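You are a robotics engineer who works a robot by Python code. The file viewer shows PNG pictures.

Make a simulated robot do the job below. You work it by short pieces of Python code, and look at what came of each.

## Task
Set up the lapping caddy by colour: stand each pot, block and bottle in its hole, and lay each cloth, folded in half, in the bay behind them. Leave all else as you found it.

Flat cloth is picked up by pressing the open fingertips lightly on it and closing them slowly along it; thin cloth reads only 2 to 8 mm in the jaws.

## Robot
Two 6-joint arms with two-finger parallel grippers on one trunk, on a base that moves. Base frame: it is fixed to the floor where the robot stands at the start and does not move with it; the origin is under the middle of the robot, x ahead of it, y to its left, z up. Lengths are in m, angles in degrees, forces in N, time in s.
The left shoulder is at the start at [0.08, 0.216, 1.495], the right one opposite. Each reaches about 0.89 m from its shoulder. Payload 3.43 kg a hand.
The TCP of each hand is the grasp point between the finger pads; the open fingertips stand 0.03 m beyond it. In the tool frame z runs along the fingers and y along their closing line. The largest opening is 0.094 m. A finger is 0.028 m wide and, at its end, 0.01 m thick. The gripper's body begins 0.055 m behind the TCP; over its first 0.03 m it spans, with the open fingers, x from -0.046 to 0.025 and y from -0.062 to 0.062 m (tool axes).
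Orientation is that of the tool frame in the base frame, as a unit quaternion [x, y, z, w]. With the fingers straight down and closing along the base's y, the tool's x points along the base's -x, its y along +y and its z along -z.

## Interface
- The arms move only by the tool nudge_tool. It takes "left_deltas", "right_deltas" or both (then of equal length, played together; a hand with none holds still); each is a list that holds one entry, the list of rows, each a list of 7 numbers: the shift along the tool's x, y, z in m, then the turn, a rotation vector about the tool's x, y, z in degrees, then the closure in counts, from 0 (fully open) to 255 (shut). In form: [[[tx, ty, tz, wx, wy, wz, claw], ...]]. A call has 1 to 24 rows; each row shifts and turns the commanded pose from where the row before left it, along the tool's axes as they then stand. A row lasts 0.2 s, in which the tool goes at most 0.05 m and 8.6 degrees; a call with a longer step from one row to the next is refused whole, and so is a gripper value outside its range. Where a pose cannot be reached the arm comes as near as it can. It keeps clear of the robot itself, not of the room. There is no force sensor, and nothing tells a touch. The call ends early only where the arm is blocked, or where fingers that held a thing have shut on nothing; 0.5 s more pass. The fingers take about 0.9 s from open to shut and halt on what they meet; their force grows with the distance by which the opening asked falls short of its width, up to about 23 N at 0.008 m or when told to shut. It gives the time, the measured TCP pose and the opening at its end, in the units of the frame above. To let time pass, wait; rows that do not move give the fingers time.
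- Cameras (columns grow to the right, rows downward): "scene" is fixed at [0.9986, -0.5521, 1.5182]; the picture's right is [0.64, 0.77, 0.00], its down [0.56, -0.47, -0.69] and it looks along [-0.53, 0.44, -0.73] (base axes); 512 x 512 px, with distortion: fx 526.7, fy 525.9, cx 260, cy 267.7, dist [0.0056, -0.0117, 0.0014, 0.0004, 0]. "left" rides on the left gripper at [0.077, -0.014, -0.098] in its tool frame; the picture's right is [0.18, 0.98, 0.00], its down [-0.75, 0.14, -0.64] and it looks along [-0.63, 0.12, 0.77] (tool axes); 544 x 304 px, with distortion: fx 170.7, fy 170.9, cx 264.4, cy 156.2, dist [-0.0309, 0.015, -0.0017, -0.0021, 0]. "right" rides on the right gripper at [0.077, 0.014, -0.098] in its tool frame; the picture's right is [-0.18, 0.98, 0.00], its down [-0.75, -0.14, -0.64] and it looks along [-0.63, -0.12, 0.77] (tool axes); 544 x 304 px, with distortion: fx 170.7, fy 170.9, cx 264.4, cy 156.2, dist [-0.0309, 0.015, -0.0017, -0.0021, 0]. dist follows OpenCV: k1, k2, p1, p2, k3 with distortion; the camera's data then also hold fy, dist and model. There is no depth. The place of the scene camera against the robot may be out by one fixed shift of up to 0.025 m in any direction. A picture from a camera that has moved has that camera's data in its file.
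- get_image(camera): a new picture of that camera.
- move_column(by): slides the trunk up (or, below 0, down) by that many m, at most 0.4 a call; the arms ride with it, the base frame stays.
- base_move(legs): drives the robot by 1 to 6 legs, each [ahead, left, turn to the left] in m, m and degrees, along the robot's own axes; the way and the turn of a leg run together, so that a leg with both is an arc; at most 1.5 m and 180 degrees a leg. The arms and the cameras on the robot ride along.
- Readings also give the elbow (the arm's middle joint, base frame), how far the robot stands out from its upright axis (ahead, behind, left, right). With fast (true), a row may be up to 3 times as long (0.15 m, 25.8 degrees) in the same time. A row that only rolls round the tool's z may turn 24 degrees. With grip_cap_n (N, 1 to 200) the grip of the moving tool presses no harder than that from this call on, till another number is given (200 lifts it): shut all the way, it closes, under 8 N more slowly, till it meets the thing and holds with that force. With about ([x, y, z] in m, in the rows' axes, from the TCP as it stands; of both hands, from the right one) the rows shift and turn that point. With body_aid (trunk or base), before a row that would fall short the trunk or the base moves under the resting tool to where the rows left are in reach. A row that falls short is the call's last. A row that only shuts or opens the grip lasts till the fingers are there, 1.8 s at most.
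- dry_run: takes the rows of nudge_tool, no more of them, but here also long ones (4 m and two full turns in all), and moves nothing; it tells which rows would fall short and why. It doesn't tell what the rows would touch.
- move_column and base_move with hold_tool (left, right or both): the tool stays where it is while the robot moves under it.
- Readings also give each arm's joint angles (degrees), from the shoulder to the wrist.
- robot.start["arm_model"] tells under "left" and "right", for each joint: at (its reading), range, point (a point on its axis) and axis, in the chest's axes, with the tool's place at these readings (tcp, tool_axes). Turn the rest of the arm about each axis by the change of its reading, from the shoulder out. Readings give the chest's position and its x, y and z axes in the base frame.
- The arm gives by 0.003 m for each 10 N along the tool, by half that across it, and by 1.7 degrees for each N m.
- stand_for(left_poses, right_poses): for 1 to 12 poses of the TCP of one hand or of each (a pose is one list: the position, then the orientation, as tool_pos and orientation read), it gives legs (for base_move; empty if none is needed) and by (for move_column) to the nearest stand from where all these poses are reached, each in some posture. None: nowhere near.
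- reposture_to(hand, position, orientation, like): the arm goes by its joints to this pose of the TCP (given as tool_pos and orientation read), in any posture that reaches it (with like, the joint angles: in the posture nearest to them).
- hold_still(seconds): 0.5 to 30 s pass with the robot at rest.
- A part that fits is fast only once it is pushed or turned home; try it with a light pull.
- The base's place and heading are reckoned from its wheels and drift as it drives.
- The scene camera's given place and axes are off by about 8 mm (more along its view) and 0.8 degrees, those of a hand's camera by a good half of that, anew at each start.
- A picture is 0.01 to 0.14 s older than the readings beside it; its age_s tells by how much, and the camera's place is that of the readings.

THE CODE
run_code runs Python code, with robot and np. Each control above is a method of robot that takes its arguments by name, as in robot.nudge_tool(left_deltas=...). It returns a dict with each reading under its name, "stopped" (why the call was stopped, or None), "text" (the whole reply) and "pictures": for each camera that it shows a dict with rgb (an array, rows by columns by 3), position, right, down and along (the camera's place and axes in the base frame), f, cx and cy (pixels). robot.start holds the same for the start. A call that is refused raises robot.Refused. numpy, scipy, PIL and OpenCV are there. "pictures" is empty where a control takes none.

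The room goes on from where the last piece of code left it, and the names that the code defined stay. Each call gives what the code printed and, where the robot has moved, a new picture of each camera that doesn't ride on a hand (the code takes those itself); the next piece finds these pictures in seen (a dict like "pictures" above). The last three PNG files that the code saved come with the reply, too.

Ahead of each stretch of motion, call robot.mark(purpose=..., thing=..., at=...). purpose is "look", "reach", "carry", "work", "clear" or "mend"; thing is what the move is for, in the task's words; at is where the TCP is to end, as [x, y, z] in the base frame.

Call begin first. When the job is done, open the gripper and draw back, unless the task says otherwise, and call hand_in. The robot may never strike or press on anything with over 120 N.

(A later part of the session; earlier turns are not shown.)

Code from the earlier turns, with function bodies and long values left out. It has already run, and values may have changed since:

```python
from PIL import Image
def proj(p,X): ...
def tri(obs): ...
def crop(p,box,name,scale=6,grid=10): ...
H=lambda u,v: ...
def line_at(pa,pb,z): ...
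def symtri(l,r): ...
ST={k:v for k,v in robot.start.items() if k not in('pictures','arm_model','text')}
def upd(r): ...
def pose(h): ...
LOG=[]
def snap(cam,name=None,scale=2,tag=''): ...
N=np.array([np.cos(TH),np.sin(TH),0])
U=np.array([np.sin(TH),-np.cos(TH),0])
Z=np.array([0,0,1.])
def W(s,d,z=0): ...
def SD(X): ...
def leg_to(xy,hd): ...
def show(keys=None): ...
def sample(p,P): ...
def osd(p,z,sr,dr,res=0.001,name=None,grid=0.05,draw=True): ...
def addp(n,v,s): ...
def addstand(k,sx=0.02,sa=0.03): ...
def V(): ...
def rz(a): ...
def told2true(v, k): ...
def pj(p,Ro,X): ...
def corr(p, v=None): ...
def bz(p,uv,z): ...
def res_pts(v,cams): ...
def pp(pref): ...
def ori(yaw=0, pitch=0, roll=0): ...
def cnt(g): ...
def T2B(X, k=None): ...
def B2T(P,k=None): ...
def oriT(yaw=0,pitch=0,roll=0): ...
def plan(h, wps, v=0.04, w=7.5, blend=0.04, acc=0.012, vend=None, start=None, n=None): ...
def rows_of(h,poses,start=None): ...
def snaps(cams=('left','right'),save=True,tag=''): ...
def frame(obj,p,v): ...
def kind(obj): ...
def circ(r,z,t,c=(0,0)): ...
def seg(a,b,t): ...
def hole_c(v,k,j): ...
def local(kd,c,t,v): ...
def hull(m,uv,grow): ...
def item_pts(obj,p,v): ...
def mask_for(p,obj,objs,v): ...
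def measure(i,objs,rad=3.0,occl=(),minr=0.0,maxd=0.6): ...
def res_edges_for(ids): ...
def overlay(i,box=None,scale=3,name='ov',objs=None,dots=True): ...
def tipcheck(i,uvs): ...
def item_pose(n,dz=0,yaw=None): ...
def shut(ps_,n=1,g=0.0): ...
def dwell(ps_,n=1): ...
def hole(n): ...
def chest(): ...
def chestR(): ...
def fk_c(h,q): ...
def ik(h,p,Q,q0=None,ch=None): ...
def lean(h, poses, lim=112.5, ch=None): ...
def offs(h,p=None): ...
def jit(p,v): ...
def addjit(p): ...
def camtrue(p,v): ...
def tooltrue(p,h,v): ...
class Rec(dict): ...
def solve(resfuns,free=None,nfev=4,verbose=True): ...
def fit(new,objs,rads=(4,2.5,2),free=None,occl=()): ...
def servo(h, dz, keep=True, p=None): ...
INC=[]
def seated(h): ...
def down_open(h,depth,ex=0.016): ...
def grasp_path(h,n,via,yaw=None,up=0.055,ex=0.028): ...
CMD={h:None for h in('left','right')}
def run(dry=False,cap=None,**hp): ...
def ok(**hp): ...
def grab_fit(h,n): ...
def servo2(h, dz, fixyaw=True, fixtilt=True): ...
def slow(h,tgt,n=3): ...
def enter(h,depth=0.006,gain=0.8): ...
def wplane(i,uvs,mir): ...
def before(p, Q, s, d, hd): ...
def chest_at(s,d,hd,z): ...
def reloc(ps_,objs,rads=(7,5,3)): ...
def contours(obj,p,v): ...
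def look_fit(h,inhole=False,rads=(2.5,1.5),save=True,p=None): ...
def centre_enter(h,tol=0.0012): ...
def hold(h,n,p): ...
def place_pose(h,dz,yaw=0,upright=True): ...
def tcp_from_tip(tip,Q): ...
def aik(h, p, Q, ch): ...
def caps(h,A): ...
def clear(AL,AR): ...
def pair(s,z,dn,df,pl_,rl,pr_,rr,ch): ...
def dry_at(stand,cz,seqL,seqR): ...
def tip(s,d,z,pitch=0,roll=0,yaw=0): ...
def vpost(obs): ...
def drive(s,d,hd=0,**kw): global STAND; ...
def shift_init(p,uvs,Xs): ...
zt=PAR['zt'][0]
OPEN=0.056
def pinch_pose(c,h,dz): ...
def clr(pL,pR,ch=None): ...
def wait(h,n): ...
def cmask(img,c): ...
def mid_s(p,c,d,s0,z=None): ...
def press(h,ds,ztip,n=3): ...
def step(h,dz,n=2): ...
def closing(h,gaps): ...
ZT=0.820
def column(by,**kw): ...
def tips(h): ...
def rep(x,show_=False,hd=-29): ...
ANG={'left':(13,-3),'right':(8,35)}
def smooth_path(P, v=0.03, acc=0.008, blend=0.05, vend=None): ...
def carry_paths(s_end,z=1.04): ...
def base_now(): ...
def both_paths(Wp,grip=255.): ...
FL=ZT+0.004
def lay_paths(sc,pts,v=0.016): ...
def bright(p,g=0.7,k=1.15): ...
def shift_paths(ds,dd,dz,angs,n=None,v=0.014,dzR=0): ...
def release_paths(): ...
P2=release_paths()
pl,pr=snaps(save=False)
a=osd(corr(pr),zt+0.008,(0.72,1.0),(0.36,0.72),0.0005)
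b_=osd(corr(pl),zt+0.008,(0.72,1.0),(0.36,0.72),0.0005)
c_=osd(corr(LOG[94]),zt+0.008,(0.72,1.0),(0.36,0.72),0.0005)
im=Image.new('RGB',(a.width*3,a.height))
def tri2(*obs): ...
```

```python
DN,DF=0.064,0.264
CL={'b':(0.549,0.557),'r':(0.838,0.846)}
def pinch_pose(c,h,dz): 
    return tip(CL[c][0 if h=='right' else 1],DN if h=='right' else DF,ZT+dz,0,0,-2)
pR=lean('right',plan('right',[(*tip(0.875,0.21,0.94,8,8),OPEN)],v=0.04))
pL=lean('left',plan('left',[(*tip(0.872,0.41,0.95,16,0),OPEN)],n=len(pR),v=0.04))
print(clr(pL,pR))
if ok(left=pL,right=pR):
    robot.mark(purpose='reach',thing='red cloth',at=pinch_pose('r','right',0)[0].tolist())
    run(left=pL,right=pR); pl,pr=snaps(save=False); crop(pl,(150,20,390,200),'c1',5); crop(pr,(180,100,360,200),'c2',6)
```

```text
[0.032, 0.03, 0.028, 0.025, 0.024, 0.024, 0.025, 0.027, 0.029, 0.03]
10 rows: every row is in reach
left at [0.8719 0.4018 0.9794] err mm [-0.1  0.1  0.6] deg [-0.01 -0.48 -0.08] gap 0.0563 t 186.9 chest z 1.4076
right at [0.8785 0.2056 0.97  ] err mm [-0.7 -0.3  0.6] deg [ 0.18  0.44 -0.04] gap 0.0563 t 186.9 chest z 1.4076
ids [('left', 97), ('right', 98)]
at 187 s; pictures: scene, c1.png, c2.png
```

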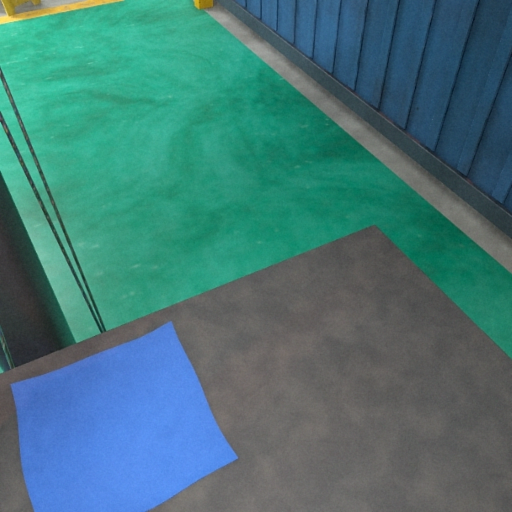

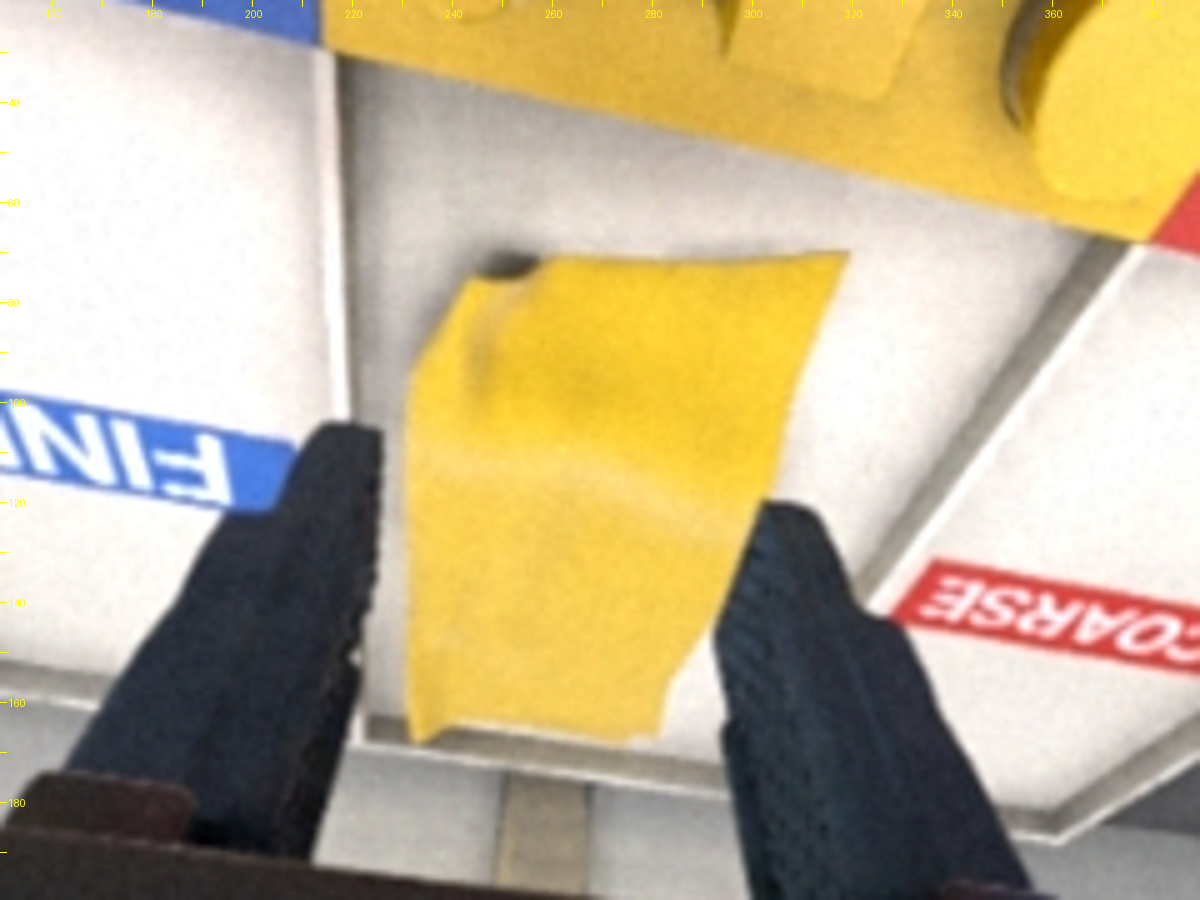

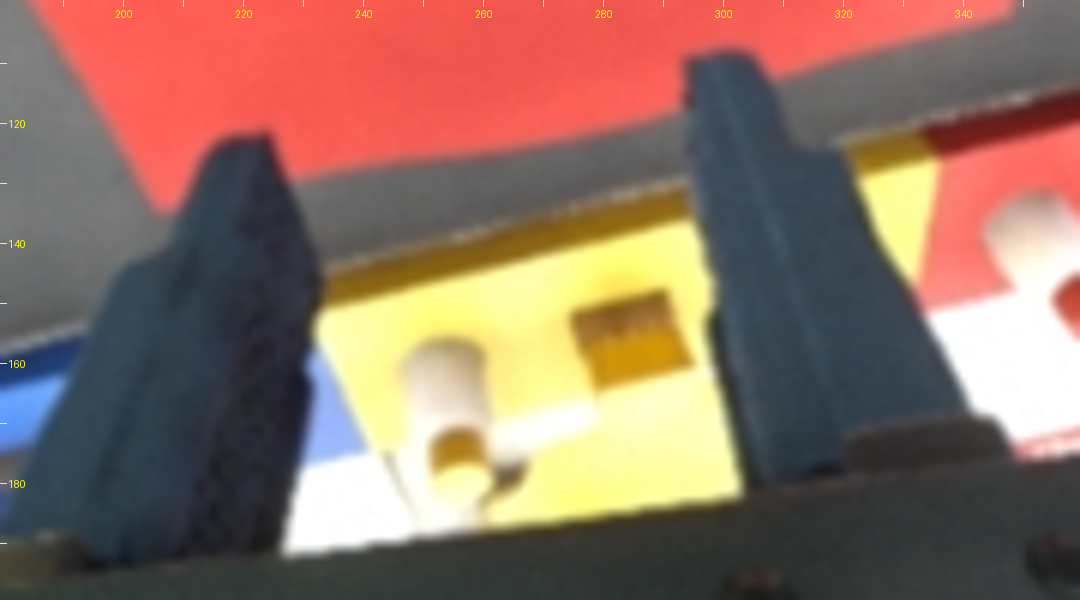

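```python
p,Q=pinch_pose('r','right',0.007); pR=lean('right',plan('right',[(p+[0,0,0.06],Q),(p,Q)],blend=0.04,v=0.035,vend=0.005))
p,Q=pinch_pose('r','left',0.007); pL=lean('left',plan('left',[(p+[0,0,0.075],Q),(p,Q)],blend=0.04,v=0.035,vend=0.005,n=len(pR)))
print(clr(pL,pR),[B2T(x[0]).round(3) for x in pL[2:6]])
if ok(left=pL,right=pR):
    run(left=pL,right=pR); show(); pl,pr=snaps()
    mR=mid_s(pr,'r',DN,0.84); mL=mid_s(pl,'r',DF,0.846)
    osd(corr(pr),zt+0.002,(0.65,1.05),(0.0,0.2),0.0005,'o1')
```

```text
[0.031, 0.033, 0.037, 0.041, 0.046, 0.045, 0.046, 0.045, 0.045] [array([0.86 , 0.337, 0.957]), array([0.854, 0.305, 0.946]), array([0.849, 0.278, 0.931]), array([0.846, 0.265, 0.906])]
9 rows: every row is in reach
left at [0.8467 0.2633 0.8566] err mm [ 0.7 -0.7 -0.4] deg [ 0.    0.   -0.21] gap 0.0563 t 189.3 chest z 1.4076
right at [0.8373 0.0634 0.8577] err mm [-0.7 -0.6  0.7] deg [0.1  0.24 0.02] gap 0.0563 t 189.3 chest z 1.4076
left sdz [0.8532 0.2671 0.8566] gap 0.0563 q [-19.3, 4.2, 0.0, 94.7, 0.0, -99.0, 45.2] elb [0.6159 0.0534 1.049 ]
right sdz [0.8418 0.0672 0.8577] gap 0.0563 q [-50.4, -11.5, 0.0, 111.3, 0.1, -99.7, 24.3] elb [ 0.9601 -0.2302  1.045 ]
t 189.3 base [ 0.7164 -0.163 ] -39.4 chest [0.2511, -0.5865, 1.4076] out [0.49, 0.35, 0.36, 0.37] stopped None
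ids [('left', 99), ('right', 100)]
right edges 0.713 0.957 width 0.244 mid 0.835 tcp [0.8373 0.0634 0.8577]
left edges 0.721 0.9645 width 0.2435 mid 0.8427 tcp [0.8467 0.2633 0.8566]
at 189 s; pictures: scene, left.png, right.png, o1.png
```

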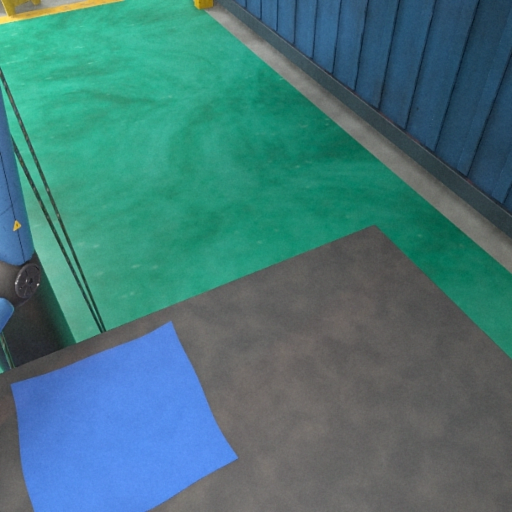

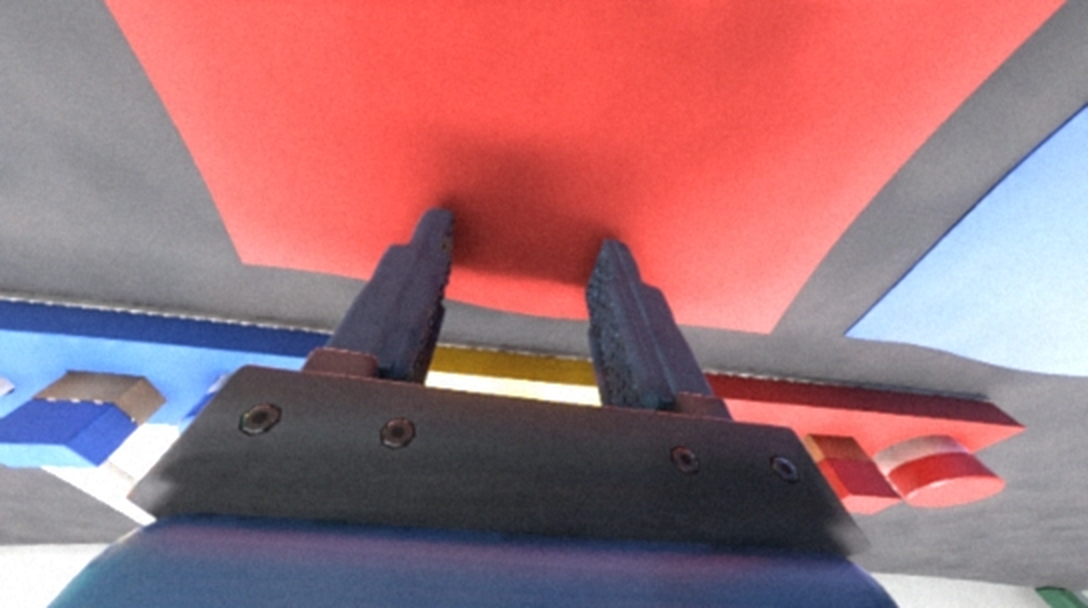

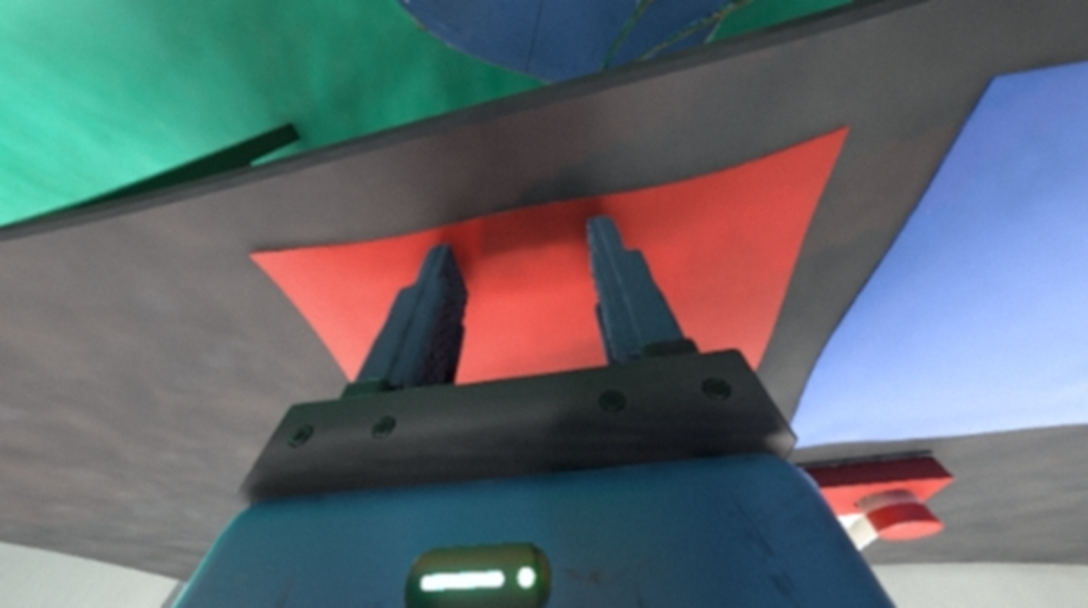

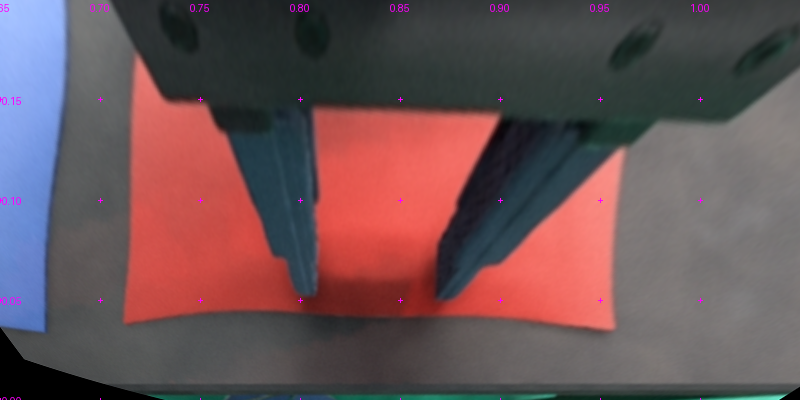

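```python
robot.mark(purpose='work',thing='red cloth',at=pinch_pose('r','right',0)[0].tolist())
run(left=press('left',mL-B2T(pose('left')[0])[0],0.8195),right=press('right',mR-B2T(pose('right')[0])[0],0.8195))
give={h:pose(h)[0][2]-0.8495 for h in ANG}; print(give)
def closing2(h):
    p,Q=pose(h); gs=list(np.arange(0.052,0.011,-0.004))+[0.006,0.0,0.0,0.0]
    return [(p+[0,0,-0.00006*(k+1)],Q,cnt(g)) for k,g in enumerate(gs)]
if min(give.values())>0.001:
    run(left=closing2('left'),right=closing2('right')); pl,pr=snaps(); mid_s(pr,'r',DN,0.84); mid_s(pl,'r',DF,0.846)
```

```text
left at [0.8426 0.2629 0.8516] err mm [-0.2 -0.4  2.1] deg [ 0.11  0.01 -0.17] gap 0.0563 t 190.1 chest z 1.4078
right at [0.834  0.0634 0.8515] err mm [-1.   0.1  2. ] deg [0.09 0.08 0.02] gap 0.0563 t 190.1 chest z 1.4078
{'left': np.float64(0.0020999999999999908), 'right': np.float64(0.0020000000000000018)}
left at [0.8429 0.2631 0.8515] err mm [0.3 0.2 0.8] deg [0.21 0.01 0.1 ] gap 0.0076 t 200.7 chest z 1.4076
right at [0.8346 0.0641 0.8515] err mm [0.6 0.7 0.9] deg [ 0.08 -0.05  0.13] gap 0.0061 t 200.7 chest z 1.4076
ids [('left', 101), ('right', 102)]
right edges 0.7315 0.9405 width 0.209 mid 0.836 tcp [0.8346 0.0641 0.8515]
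left edges 0.738 0.9465 width 0.2085 mid 0.8422 tcp [0.8429 0.2631 0.8515]
at 201 s; pictures: scene, left.png, right.png
```

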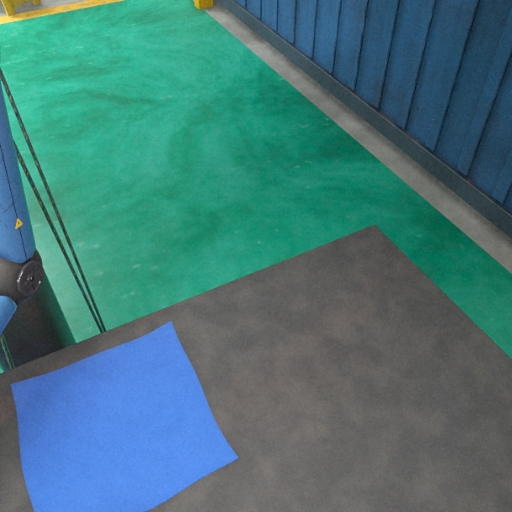

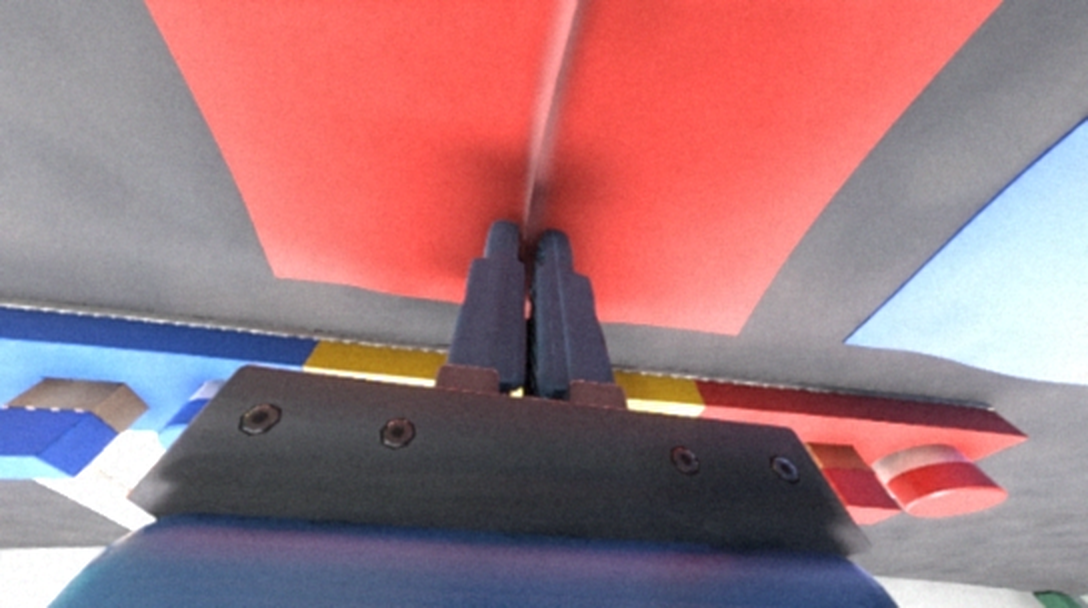

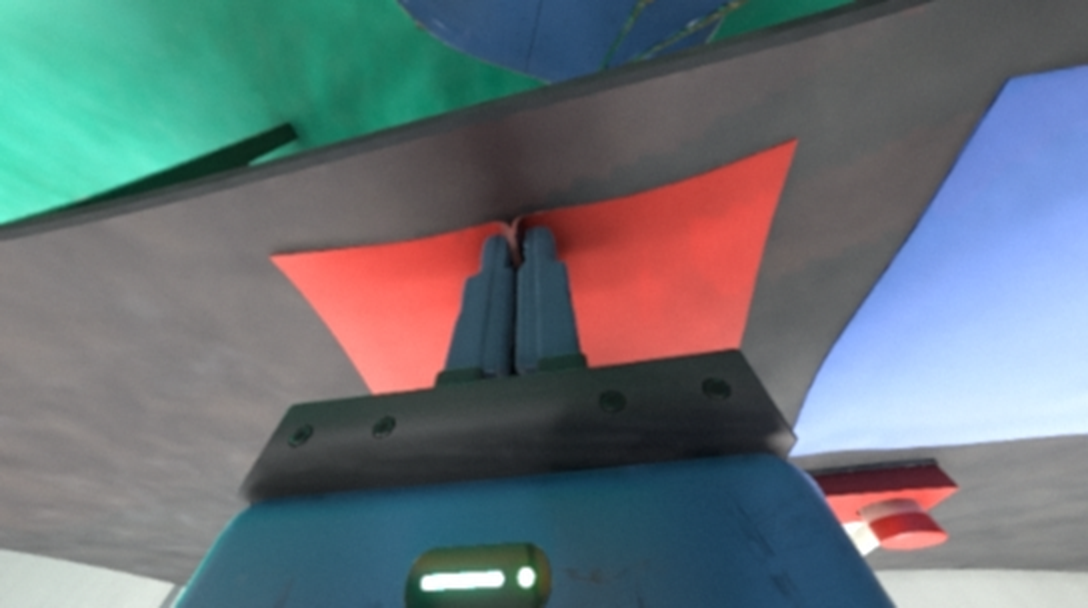

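```python
run(left=step('left',0.004,1),right=step('right',0.004,1))
column(0.095)
for h in CMD: CMD[h]=None
SEP=float(np.linalg.norm(tips('left')-tips('right'))); YAW0=-np.degrees(np.arctan2(*(tips('left')-tips('right'))[:2])); print(SEP,YAW0)
DM=0.533; ANG={'left':(13,-2),'right':(6,33)}; ANG2={'left':(20,0),'right':(6,33)}
sc=0.651; SB=-0.115; b=base_now(); mid=(tips('left')+tips('right'))/2
def carry2(z=1.045,X0=-0.085):
    b=base_now(); mid=(tips('left')+tips('right'))/2; s_end=b[0]-SB+X0
    return both_paths(smooth_path([[*mid,0],[mid[0],mid[1],z,0.6],[s_end,DM,z,1.0]],v=0.036,acc=0.009,blend=0.06))
P2=carry2(); print(clr(P2['left'],P2['right']),[np.round(max(aik(h,p,Q,chestR())['D'] for p,Q,g in P2[h]),3) for h in P2]); print(ok(**P2))
pl,pr=snaps()
```

```text
left at [0.8426 0.2629 0.8523] err mm [-0.3 -0.2 -3.2] deg [0.04 0.12 0.08] gap 0.0023 t 202.3 chest z 1.4076
right at [0.8345 0.0639 0.8517] err mm [-0.1 -0.2 -3.8] deg [-0.17  0.05  0.1 ] gap 0.0025 t 202.3 chest z 1.4076
left sdz [0.8494 0.2672 0.9471] gap 0.0023 q [-18.9, 3.7, 0.0, 94.5, -0.1, -98.3, 45.1] elb [0.6133 0.0508 1.143 ]
right sdz [0.8399 0.0678 0.9457] gap 0.0025 q [-50.8, -11.3, 0.0, 109.9, 0.0, -98.6, 24.6] elb [ 0.9598 -0.2282  1.14  ]
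t 204.0 base [ 0.7165 -0.1631] -39.4 chest [0.2512, -0.5866, 1.5025] out [0.49, 0.35, 0.36, 0.37] stopped None
0.19963666861298482 -2.1644957328404115
[0.048, 0.05, 0.047, 0.044, 0.043, 0.043, 0.043, 0.043, 0.043, 0.04, 0.038, 0.037, 0.039, 0.042, 0.044, 0.045, 0.045, 0.045] [np.float64(0.643), np.float64(0.669)]
18 rows: every row is in reach
True
ids [('left', 103), ('right', 104)]
at 204 s; pictures: scene, left.png, right.png
```

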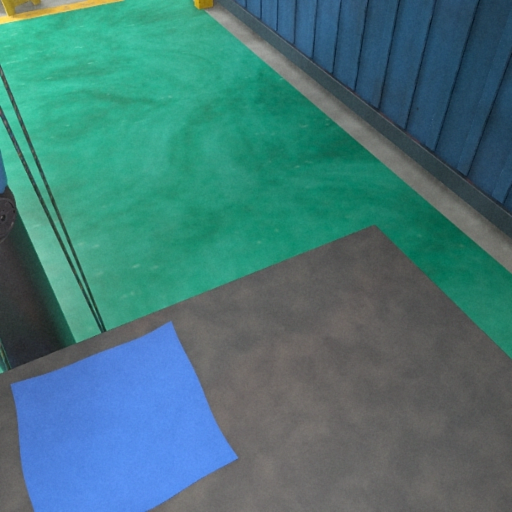

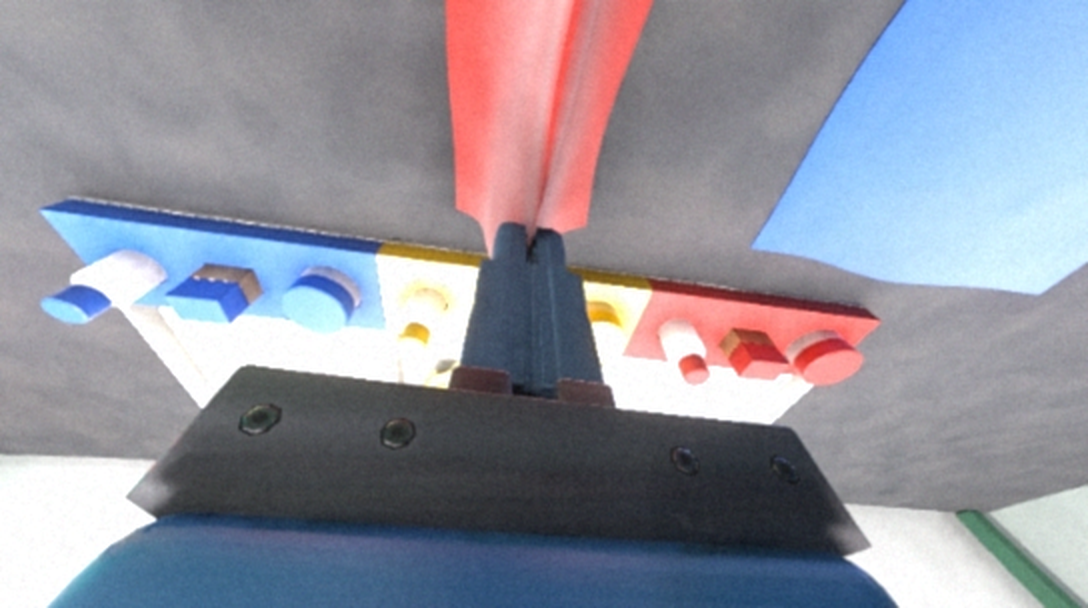

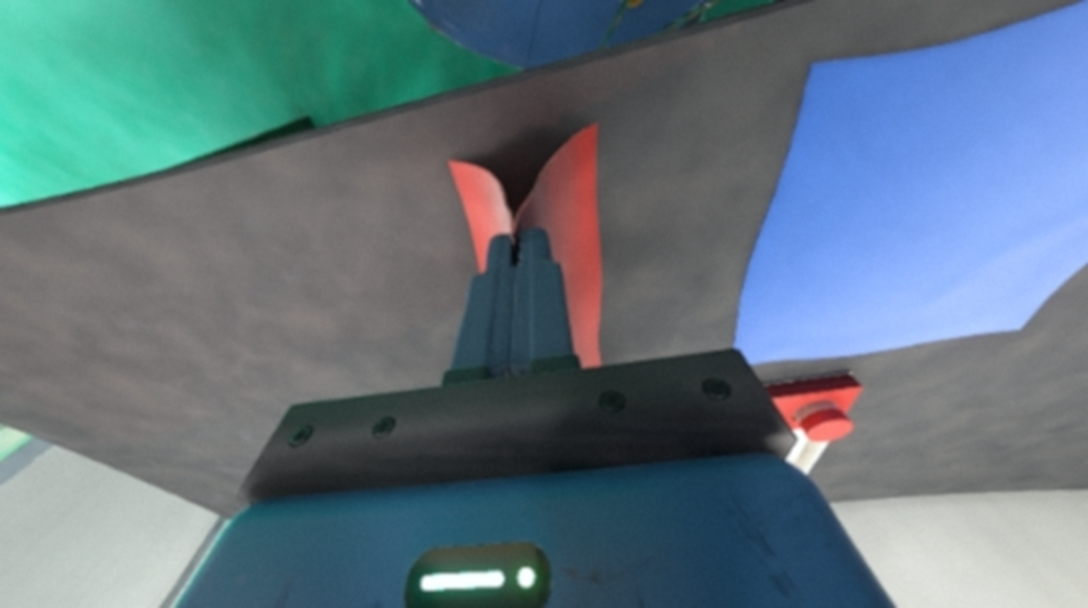

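```python
robot.mark(purpose='carry',thing='red cloth',at=T2B([sc+0.06,DM-0.1,0.865]).tolist())
run(**P2); drive(sc+SB,-0.163,b[2]); pl,pr=snaps(save=False)
overlay(pr['id'],name='right',scale=2,objs=INC+['cad'])
Image.fromarray(pl['rgb']).resize((1088,608),Image.LANCZOS).save('left.png')
```

```text
left at [0.7419 0.6265 1.0739] err mm [-1.2  0.4 -0.3] deg [ 0.02 -0.05 -0.1 ] gap 0.0023 t 208.2 chest z 1.5026
right at [0.7623 0.432  1.0705] err mm [1.8 1.4 0.5] deg [ 0.17 -0.1  -0.31] gap 0.0025 t 208.2 chest z 1.5026
legs [[-0.079, 0.16, 0.0]]
left sdz [0.5798 0.6396 1.0743] gap 0.0023 q [11.7, 44.5, 0.0, 52.9, -1.6, -84.3, 16.1] elb [0.4735 0.2878 1.27  ]
right sdz [0.5972 0.4447 1.0707] gap 0.0025 q [-34.7, 49.6, 0.0, 37.3, 32.9, -78.4, 0.8] elb [0.7374 0.1101 1.296 ]
t 210.3 base [ 0.5407 -0.1527] -39.9 chest [0.2933, -0.4147, 1.5026] out [0.75, 0.38, 0.4, 0.35] stopped None
ids [('left', 105), ('right', 106)]
at 211 s; pictures: scene, right.png, left.png
```

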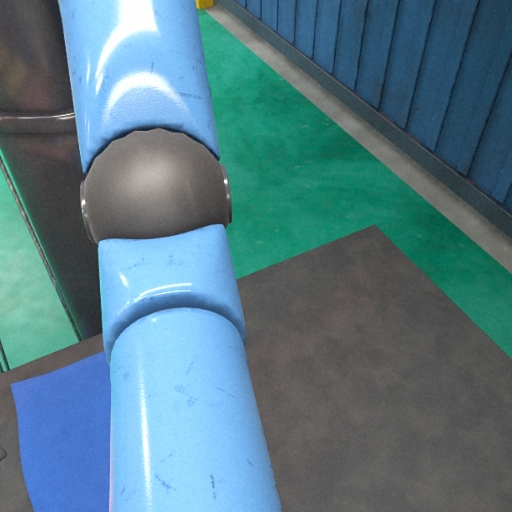

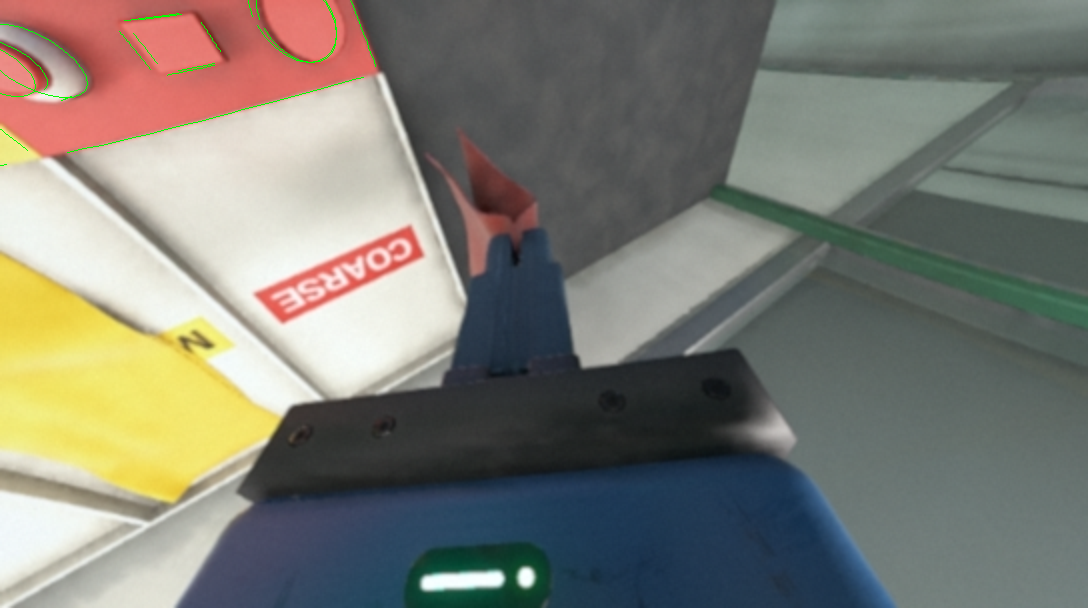

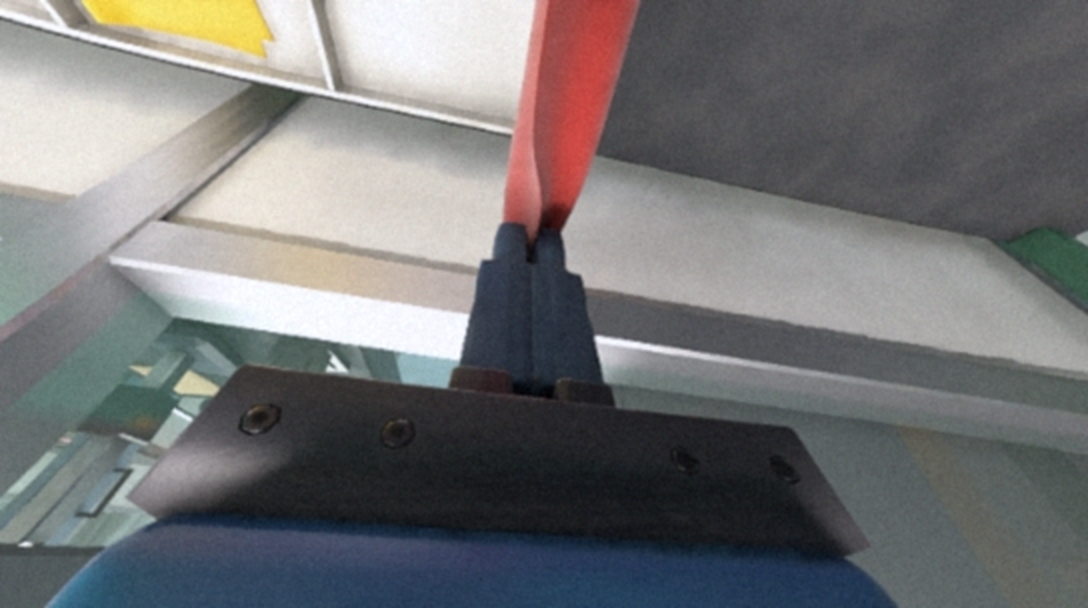

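```python
reloc([pr],INC+['cad'],rads=(4,3,2)); print(base_now(),tips('left'),tips('right'))
LAY=[(-0.098,0.113,0),(-0.07,0.100,0.05),(-0.04,0.086,0.2),(0.003,0.066,0.5),(0.042,0.011,1)]
def lay_check(cz):
    Rc,c=chestR(); ch=(Rc,np.r_[c[:2],cz]); out=[]
    for x,hh,e in [(-0.085,0.127,0)]+LAY:
        A=[aik(h,*tip(sc+x,DM+sg*SEP/2,FL+hh+(0.007*e if h=='right' else 0),*(np.array(ANG[h])*(1-e)+np.array(ANG2[h])*e)),ch) for h,sg in(('left',1),('right',-1))]
        out.append([A[0]['D'],A[1]['D'],A[0]['wb'],A[1]['wb'],-clear(*A)])
    print(cz,np.max(out,0))
for cz in(1.31,1.29,1.27,1.25): lay_check(cz)
```

```text
rms 0.808 params 3
rms 0.470 params 534
st6.s=-0.0050(0.7)  st6.d=-0.0069(0.6)  st6.a=0.0145(2.6)
(np.float64(0.5422409597225959), np.float64(-0.16043224664161496), np.float64(-28.269533538268853)) [0.571  0.6391 1.0451] [0.5736 0.4405 1.0458]
1.31 [  0.6695   0.6659 100.539   95.1421  -0.0249]
1.29 [  0.6621   0.658  103.1706  97.5981  -0.0197]
1.27 [  0.6553   0.6506 105.687   99.9251  -0.0151]
1.25 [  0.6491   0.6437 108.0898 102.132   -0.0111]
at 211 s; pictures: none, as the robot has not moved
```

```python
def lower_for_lay(cz=1.30,ztip=0.952):
    ride=ztip-tips('left')[2]
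    column(cz-ST['chest position'][2]-ride,hold_tool='both')
    if abs(ST['chest position'][2]-(cz-ride))<0.01: column(ride)
    for h in CMD: CMD[h]=None
    print(tips('left'),tips('right'))
lower_for_lay()
P2=lay_paths(sc,LAY); print([round(max(aik(h,p,Q,chestR())['D'] for p,Q,g in P2[h]),3) for h in P2],min(clr(P2['left'],P2['right'])))
if ok(**P2) and ST['chest position'][2]<1.31:
    run(**P2); print(tips('left'),tips('right')); pl,pr=snaps()
```

```text
left sdz [0.5763 0.6403 1.0751] gap 0.0023 q [11.7, 48.3, 0.0, 65.8, -1.6, -100.9, 15.6] elb [0.4767 0.3027 1.18  ]
right sdz [0.594  0.4454 1.0715] gap 0.0025 q [-34.7, 49.7, 0.0, 56.9, 32.3, -95.1, 11.4] elb [0.7363 0.1109 1.187 ]
t 214.0 base [ 0.5402 -0.1527] -39.8 chest [0.2945, -0.4106, 1.393] out [0.75, 0.38, 0.4, 0.36] stopped None
left sdz [0.5766 0.6394 0.9819] gap 0.0023 q [11.6, 48.2, 0.0, 65.9, -1.6, -100.9, 15.7] elb [0.4769 0.3017 1.086 ]
right sdz [0.5939 0.4448 0.9787] gap 0.0025 q [-34.7, 49.7, 0.0, 57.0, 32.3, -95.1, 11.4] elb [0.7364 0.1099 1.094 ]
t 215.8 base [ 0.5403 -0.1526] -39.8 chest [0.2941, -0.4105, 1.3002] out [0.75, 0.38, 0.4, 0.36] stopped None
[0.5678 0.6388 0.9527] [0.5704 0.4406 0.9537]
[np.float64(0.668), np.float64(0.662)] 0.025
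15 rows: every row is in reach
left at [0.6929 0.6221 0.8631] err mm [-0.1 -0.5 -0.1] deg [-0.07 -0.29  0.04] gap 0.0023 t 219.4 chest z 1.3002
right at [0.709  0.431  0.8655] err mm [-0.3  0.5 -1.5] deg [ 0.14  0.12 -0.01] gap 0.0025 t 219.4 chest z 1.3002
[0.693  0.6323 0.8349] [0.6926 0.4337 0.8405]
ids [('left', 107), ('right', 108)]
at 219 s; pictures: scene, left.png, right.png
```

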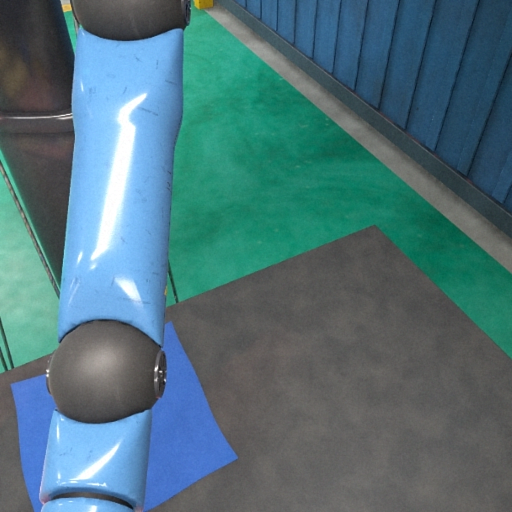

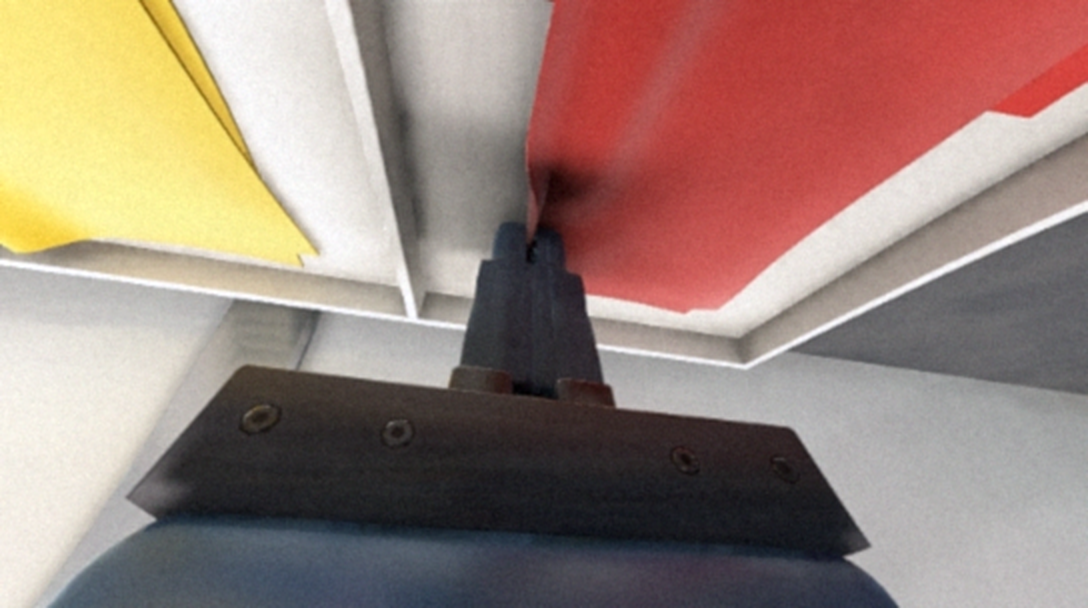

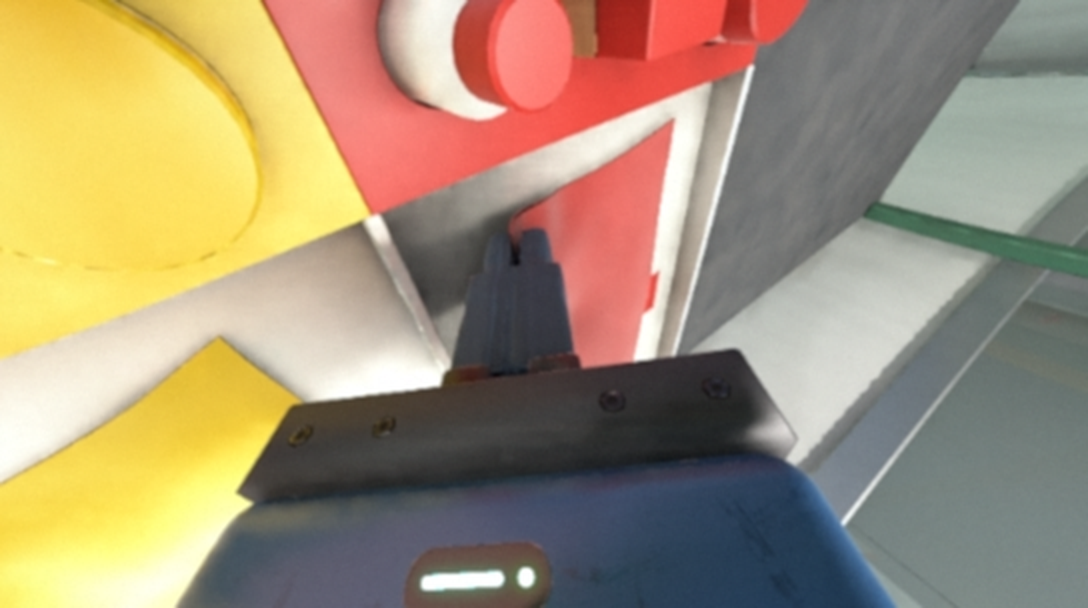

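```python
P2=release_paths()
if ok(**P2):
    robot.mark(purpose='clear',thing='red cloth',at=P2['right'][-1][0].tolist())
    run(**P2); pa,pb=snaps(save=False); column(1.408-ST['chest position'][2])
    for h in CMD: CMD[h]=None
    pl,pr=snaps(save=False); fit([pb['id'],pr['id']],INC+['cad'],rads=(3,2))
    def panel(ps_,s0,name='o1',z=0.008):
        ims=[osd(corr(p),zt+z,(s0-0.14,s0+0.14),(0.36,0.72),0.0005) for p in ps_]; im=Image.new('RGB',(ims[0].width*len(ims),ims[0].height))
        for k,a in enumerate(ims): im.paste(a,(k*a.width,0))
        im.save(name+'.png')
    panel([pr,pa,pb],sc); crop(pr,(0,0,330,220),'c1',4)
```

```text
7 rows: every row is in reach
left at [0.7065 0.6189 0.9077] err mm [ 1.6  0.6 -0.4] deg [ 0.04  0.02 -0.04] gap 0.0265 t 222.4 chest z 1.3002
right at [0.7385 0.4268 0.9114] err mm [ 1.4 -0.7  0.9] deg [ 0.11  0.09 -0.01] gap 0.0214 t 222.4 chest z 1.3002
ids [('left', 109), ('right', 110)]
left sdz [0.7162 0.6246 1.0143] gap 0.0265 q [-2.4, 51.0, 0.0, 45.5, -10.3, -79.3, 31.0] elb [0.5481 0.2807 1.208 ]
right sdz [0.7455 0.4327 1.0184] gap 0.0214 q [-20.4, 46.5, 0.0, 51.1, 33.8, -95.6, -5.6] elb [0.8093 0.0964 1.185 ]
t 224.2 base [ 0.5402 -0.1527] -39.8 chest [0.2947, -0.411, 1.4072] out [0.8, 0.38, 0.35, 0.36] stopped None
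ids [('left', 111), ('right', 112)]
rms 0.480 params 546
at 224 s; pictures: scene, o1.png, c1.png
```

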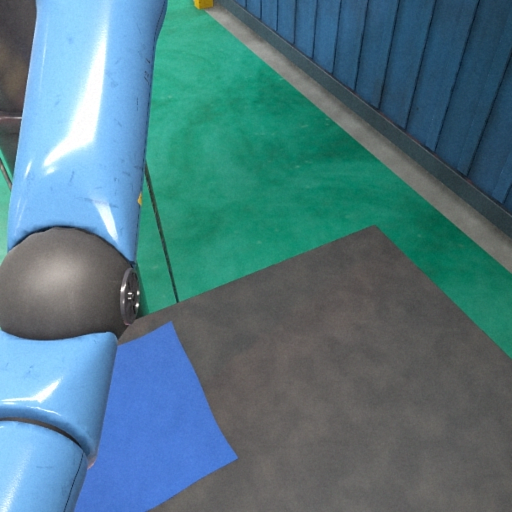

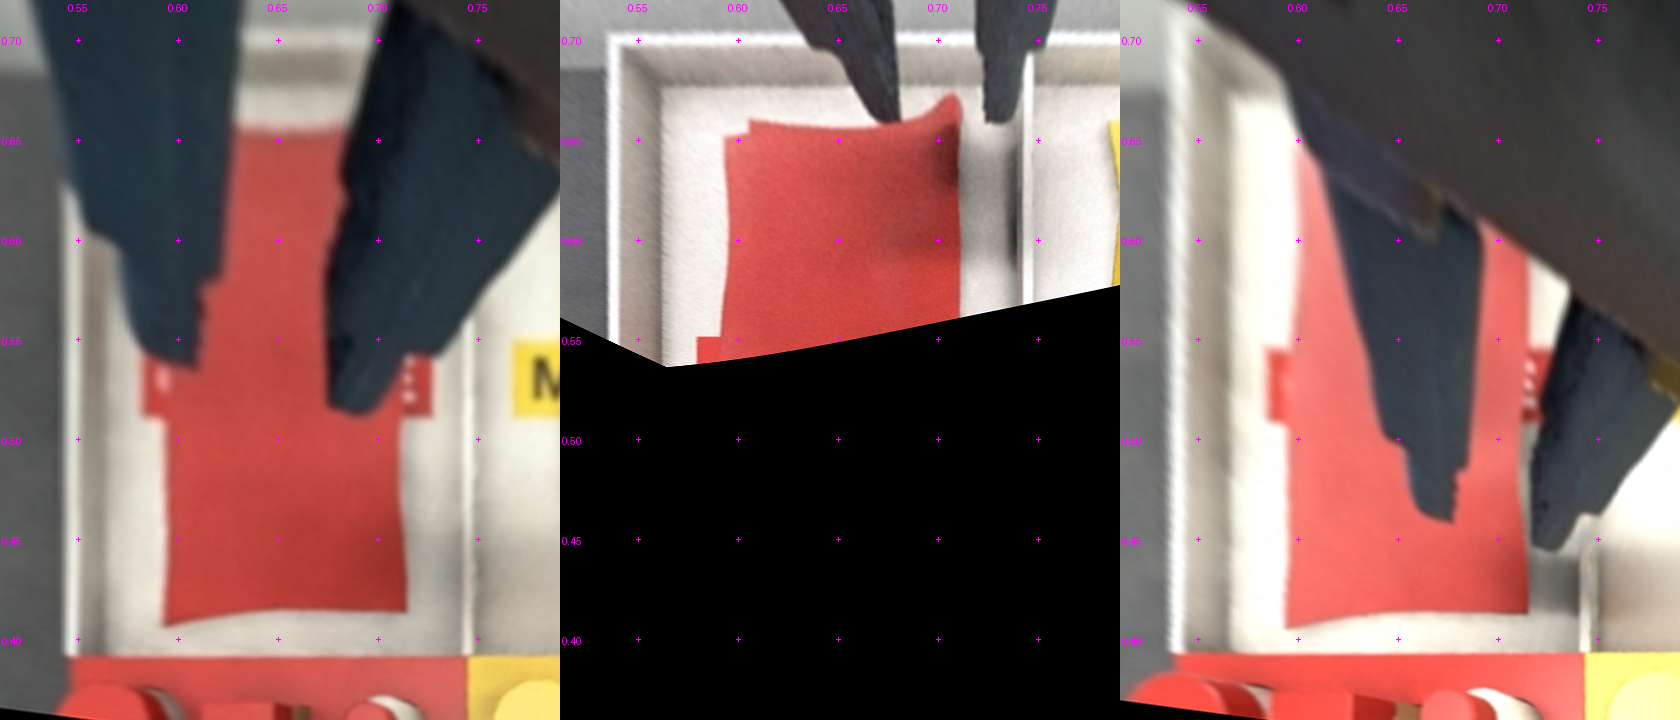

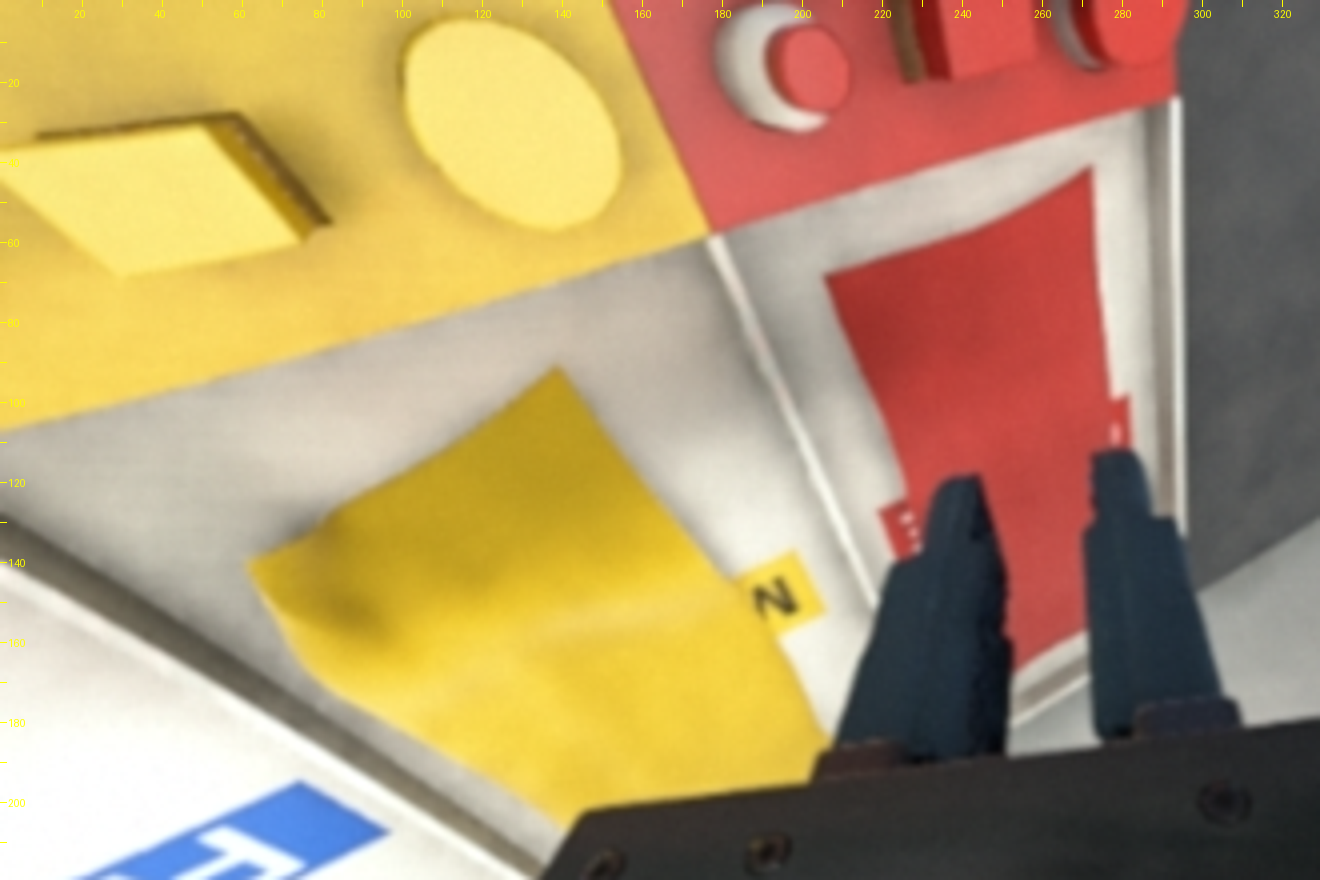

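```python
b=base_now(); ST5=(0.432,-0.163,b[2])
tR=before(*pinch_pose('b','right',0.04),*ST5); tL=before(*pinch_pose('b','left',0.04),*ST5); print(B2T(tR[0]),B2T(tL[0]))
pR=lean('right',plan('right',[(*tip(0.68,0.19,0.925,4,6),OPEN),(*tR,OPEN)],blend=0.05,v=0.04))
pL=lean('left',plan('left',[(*tip(0.68,0.40,0.94,12,0),OPEN),(tL[0]+[0,0,0.05],tL[1],OPEN),(*tL,OPEN)],blend=0.035,v=0.04,n=len(pR)+1))
print(clr(pL,pR),[B2T(x[0]).round(3) for x in pL[6:]])
if ok(left=pL,right=pR):
    robot.mark(purpose='reach',thing='blue cloth',at=pinch_pose('b','right',0)[0].tolist())
    run(left=pL,right=pR); drive(*ST5); pl,pr=snaps(save=False)
    reloc([pl],INC+['cad'],rads=(5,3,2)); overlay(pl['id'],name='left',scale=2)
    mR=mid_s(pr,'b',DN,0.55); mL=mid_s(pl,'b',DF,0.557)
    osd(corr(pr),zt+0.002,(0.35,0.75),(0.0,0.2),0.0005,'o1')
```

```text
[0.6567 0.0673 0.89  ] [0.6647 0.2673 0.89  ]
[0.037, 0.035, 0.032, 0.03, 0.028, 0.028, 0.03, 0.033, 0.037, 0.037, 0.039, 0.043, 0.046, 0.047] [array([0.683, 0.419, 0.974]), array([0.679, 0.384, 0.967]), array([0.675, 0.35 , 0.959]), array([0.67 , 0.315, 0.951]), array([0.667, 0.284, 0.941]), array([0.665, 0.269, 0.92 ]), array([0.665, 0.267, 0.901]), array([0.665, 0.267, 0.89 ])]
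14 rows: every row is in reach
left at [0.6638 0.2663 0.8905] err mm [-0.9 -1.   0.5] deg [ 0.11  0.01 -0.13] gap 0.0563 t 227.5 chest z 1.4072
right at [0.6571 0.0666 0.8909] err mm [ 0.4 -0.8  0.9] deg [-0.01  0.11 -0.02] gap 0.0554 t 227.5 chest z 1.4072
legs [[-0.054, 0.093, 0.0]]
left sdz [0.5662 0.2701 0.8907] gap 0.0563 q [-19.1, 3.6, 0.0, 101.8, -0.1, -105.2, 45.4] elb [0.3279 0.0585 1.048 ]
right sdz [0.5567 0.0703 0.8908] gap 0.0554 q [-51.2, -11.2, 0.0, 117.1, 0.1, -105.9, 24.8] elb [ 0.6735 -0.2217  1.045 ]
t 229.0 base [ 0.4361 -0.1557] -40.0 chest [0.3114, -0.31, 1.4072] out [0.48, 0.41, 0.36, 0.36] stopped None
ids [('left', 113), ('right', 114)]
rms 0.634 params 3
rms 0.481 params 555
st7.s=-0.0013(0.6)  st7.d=-0.0059(0.7)  st7.a=0.0096(2.8)
right edges 0.425 0.6695 width 0.2445 mid 0.5473 tcp [0.5576 0.0639 0.8908]
left edges 0.4325 0.677 width 0.2445 mid 0.5548 tcp [0.5652 0.2638 0.8907]
at 229 s; pictures: scene, left.png, o1.png
```

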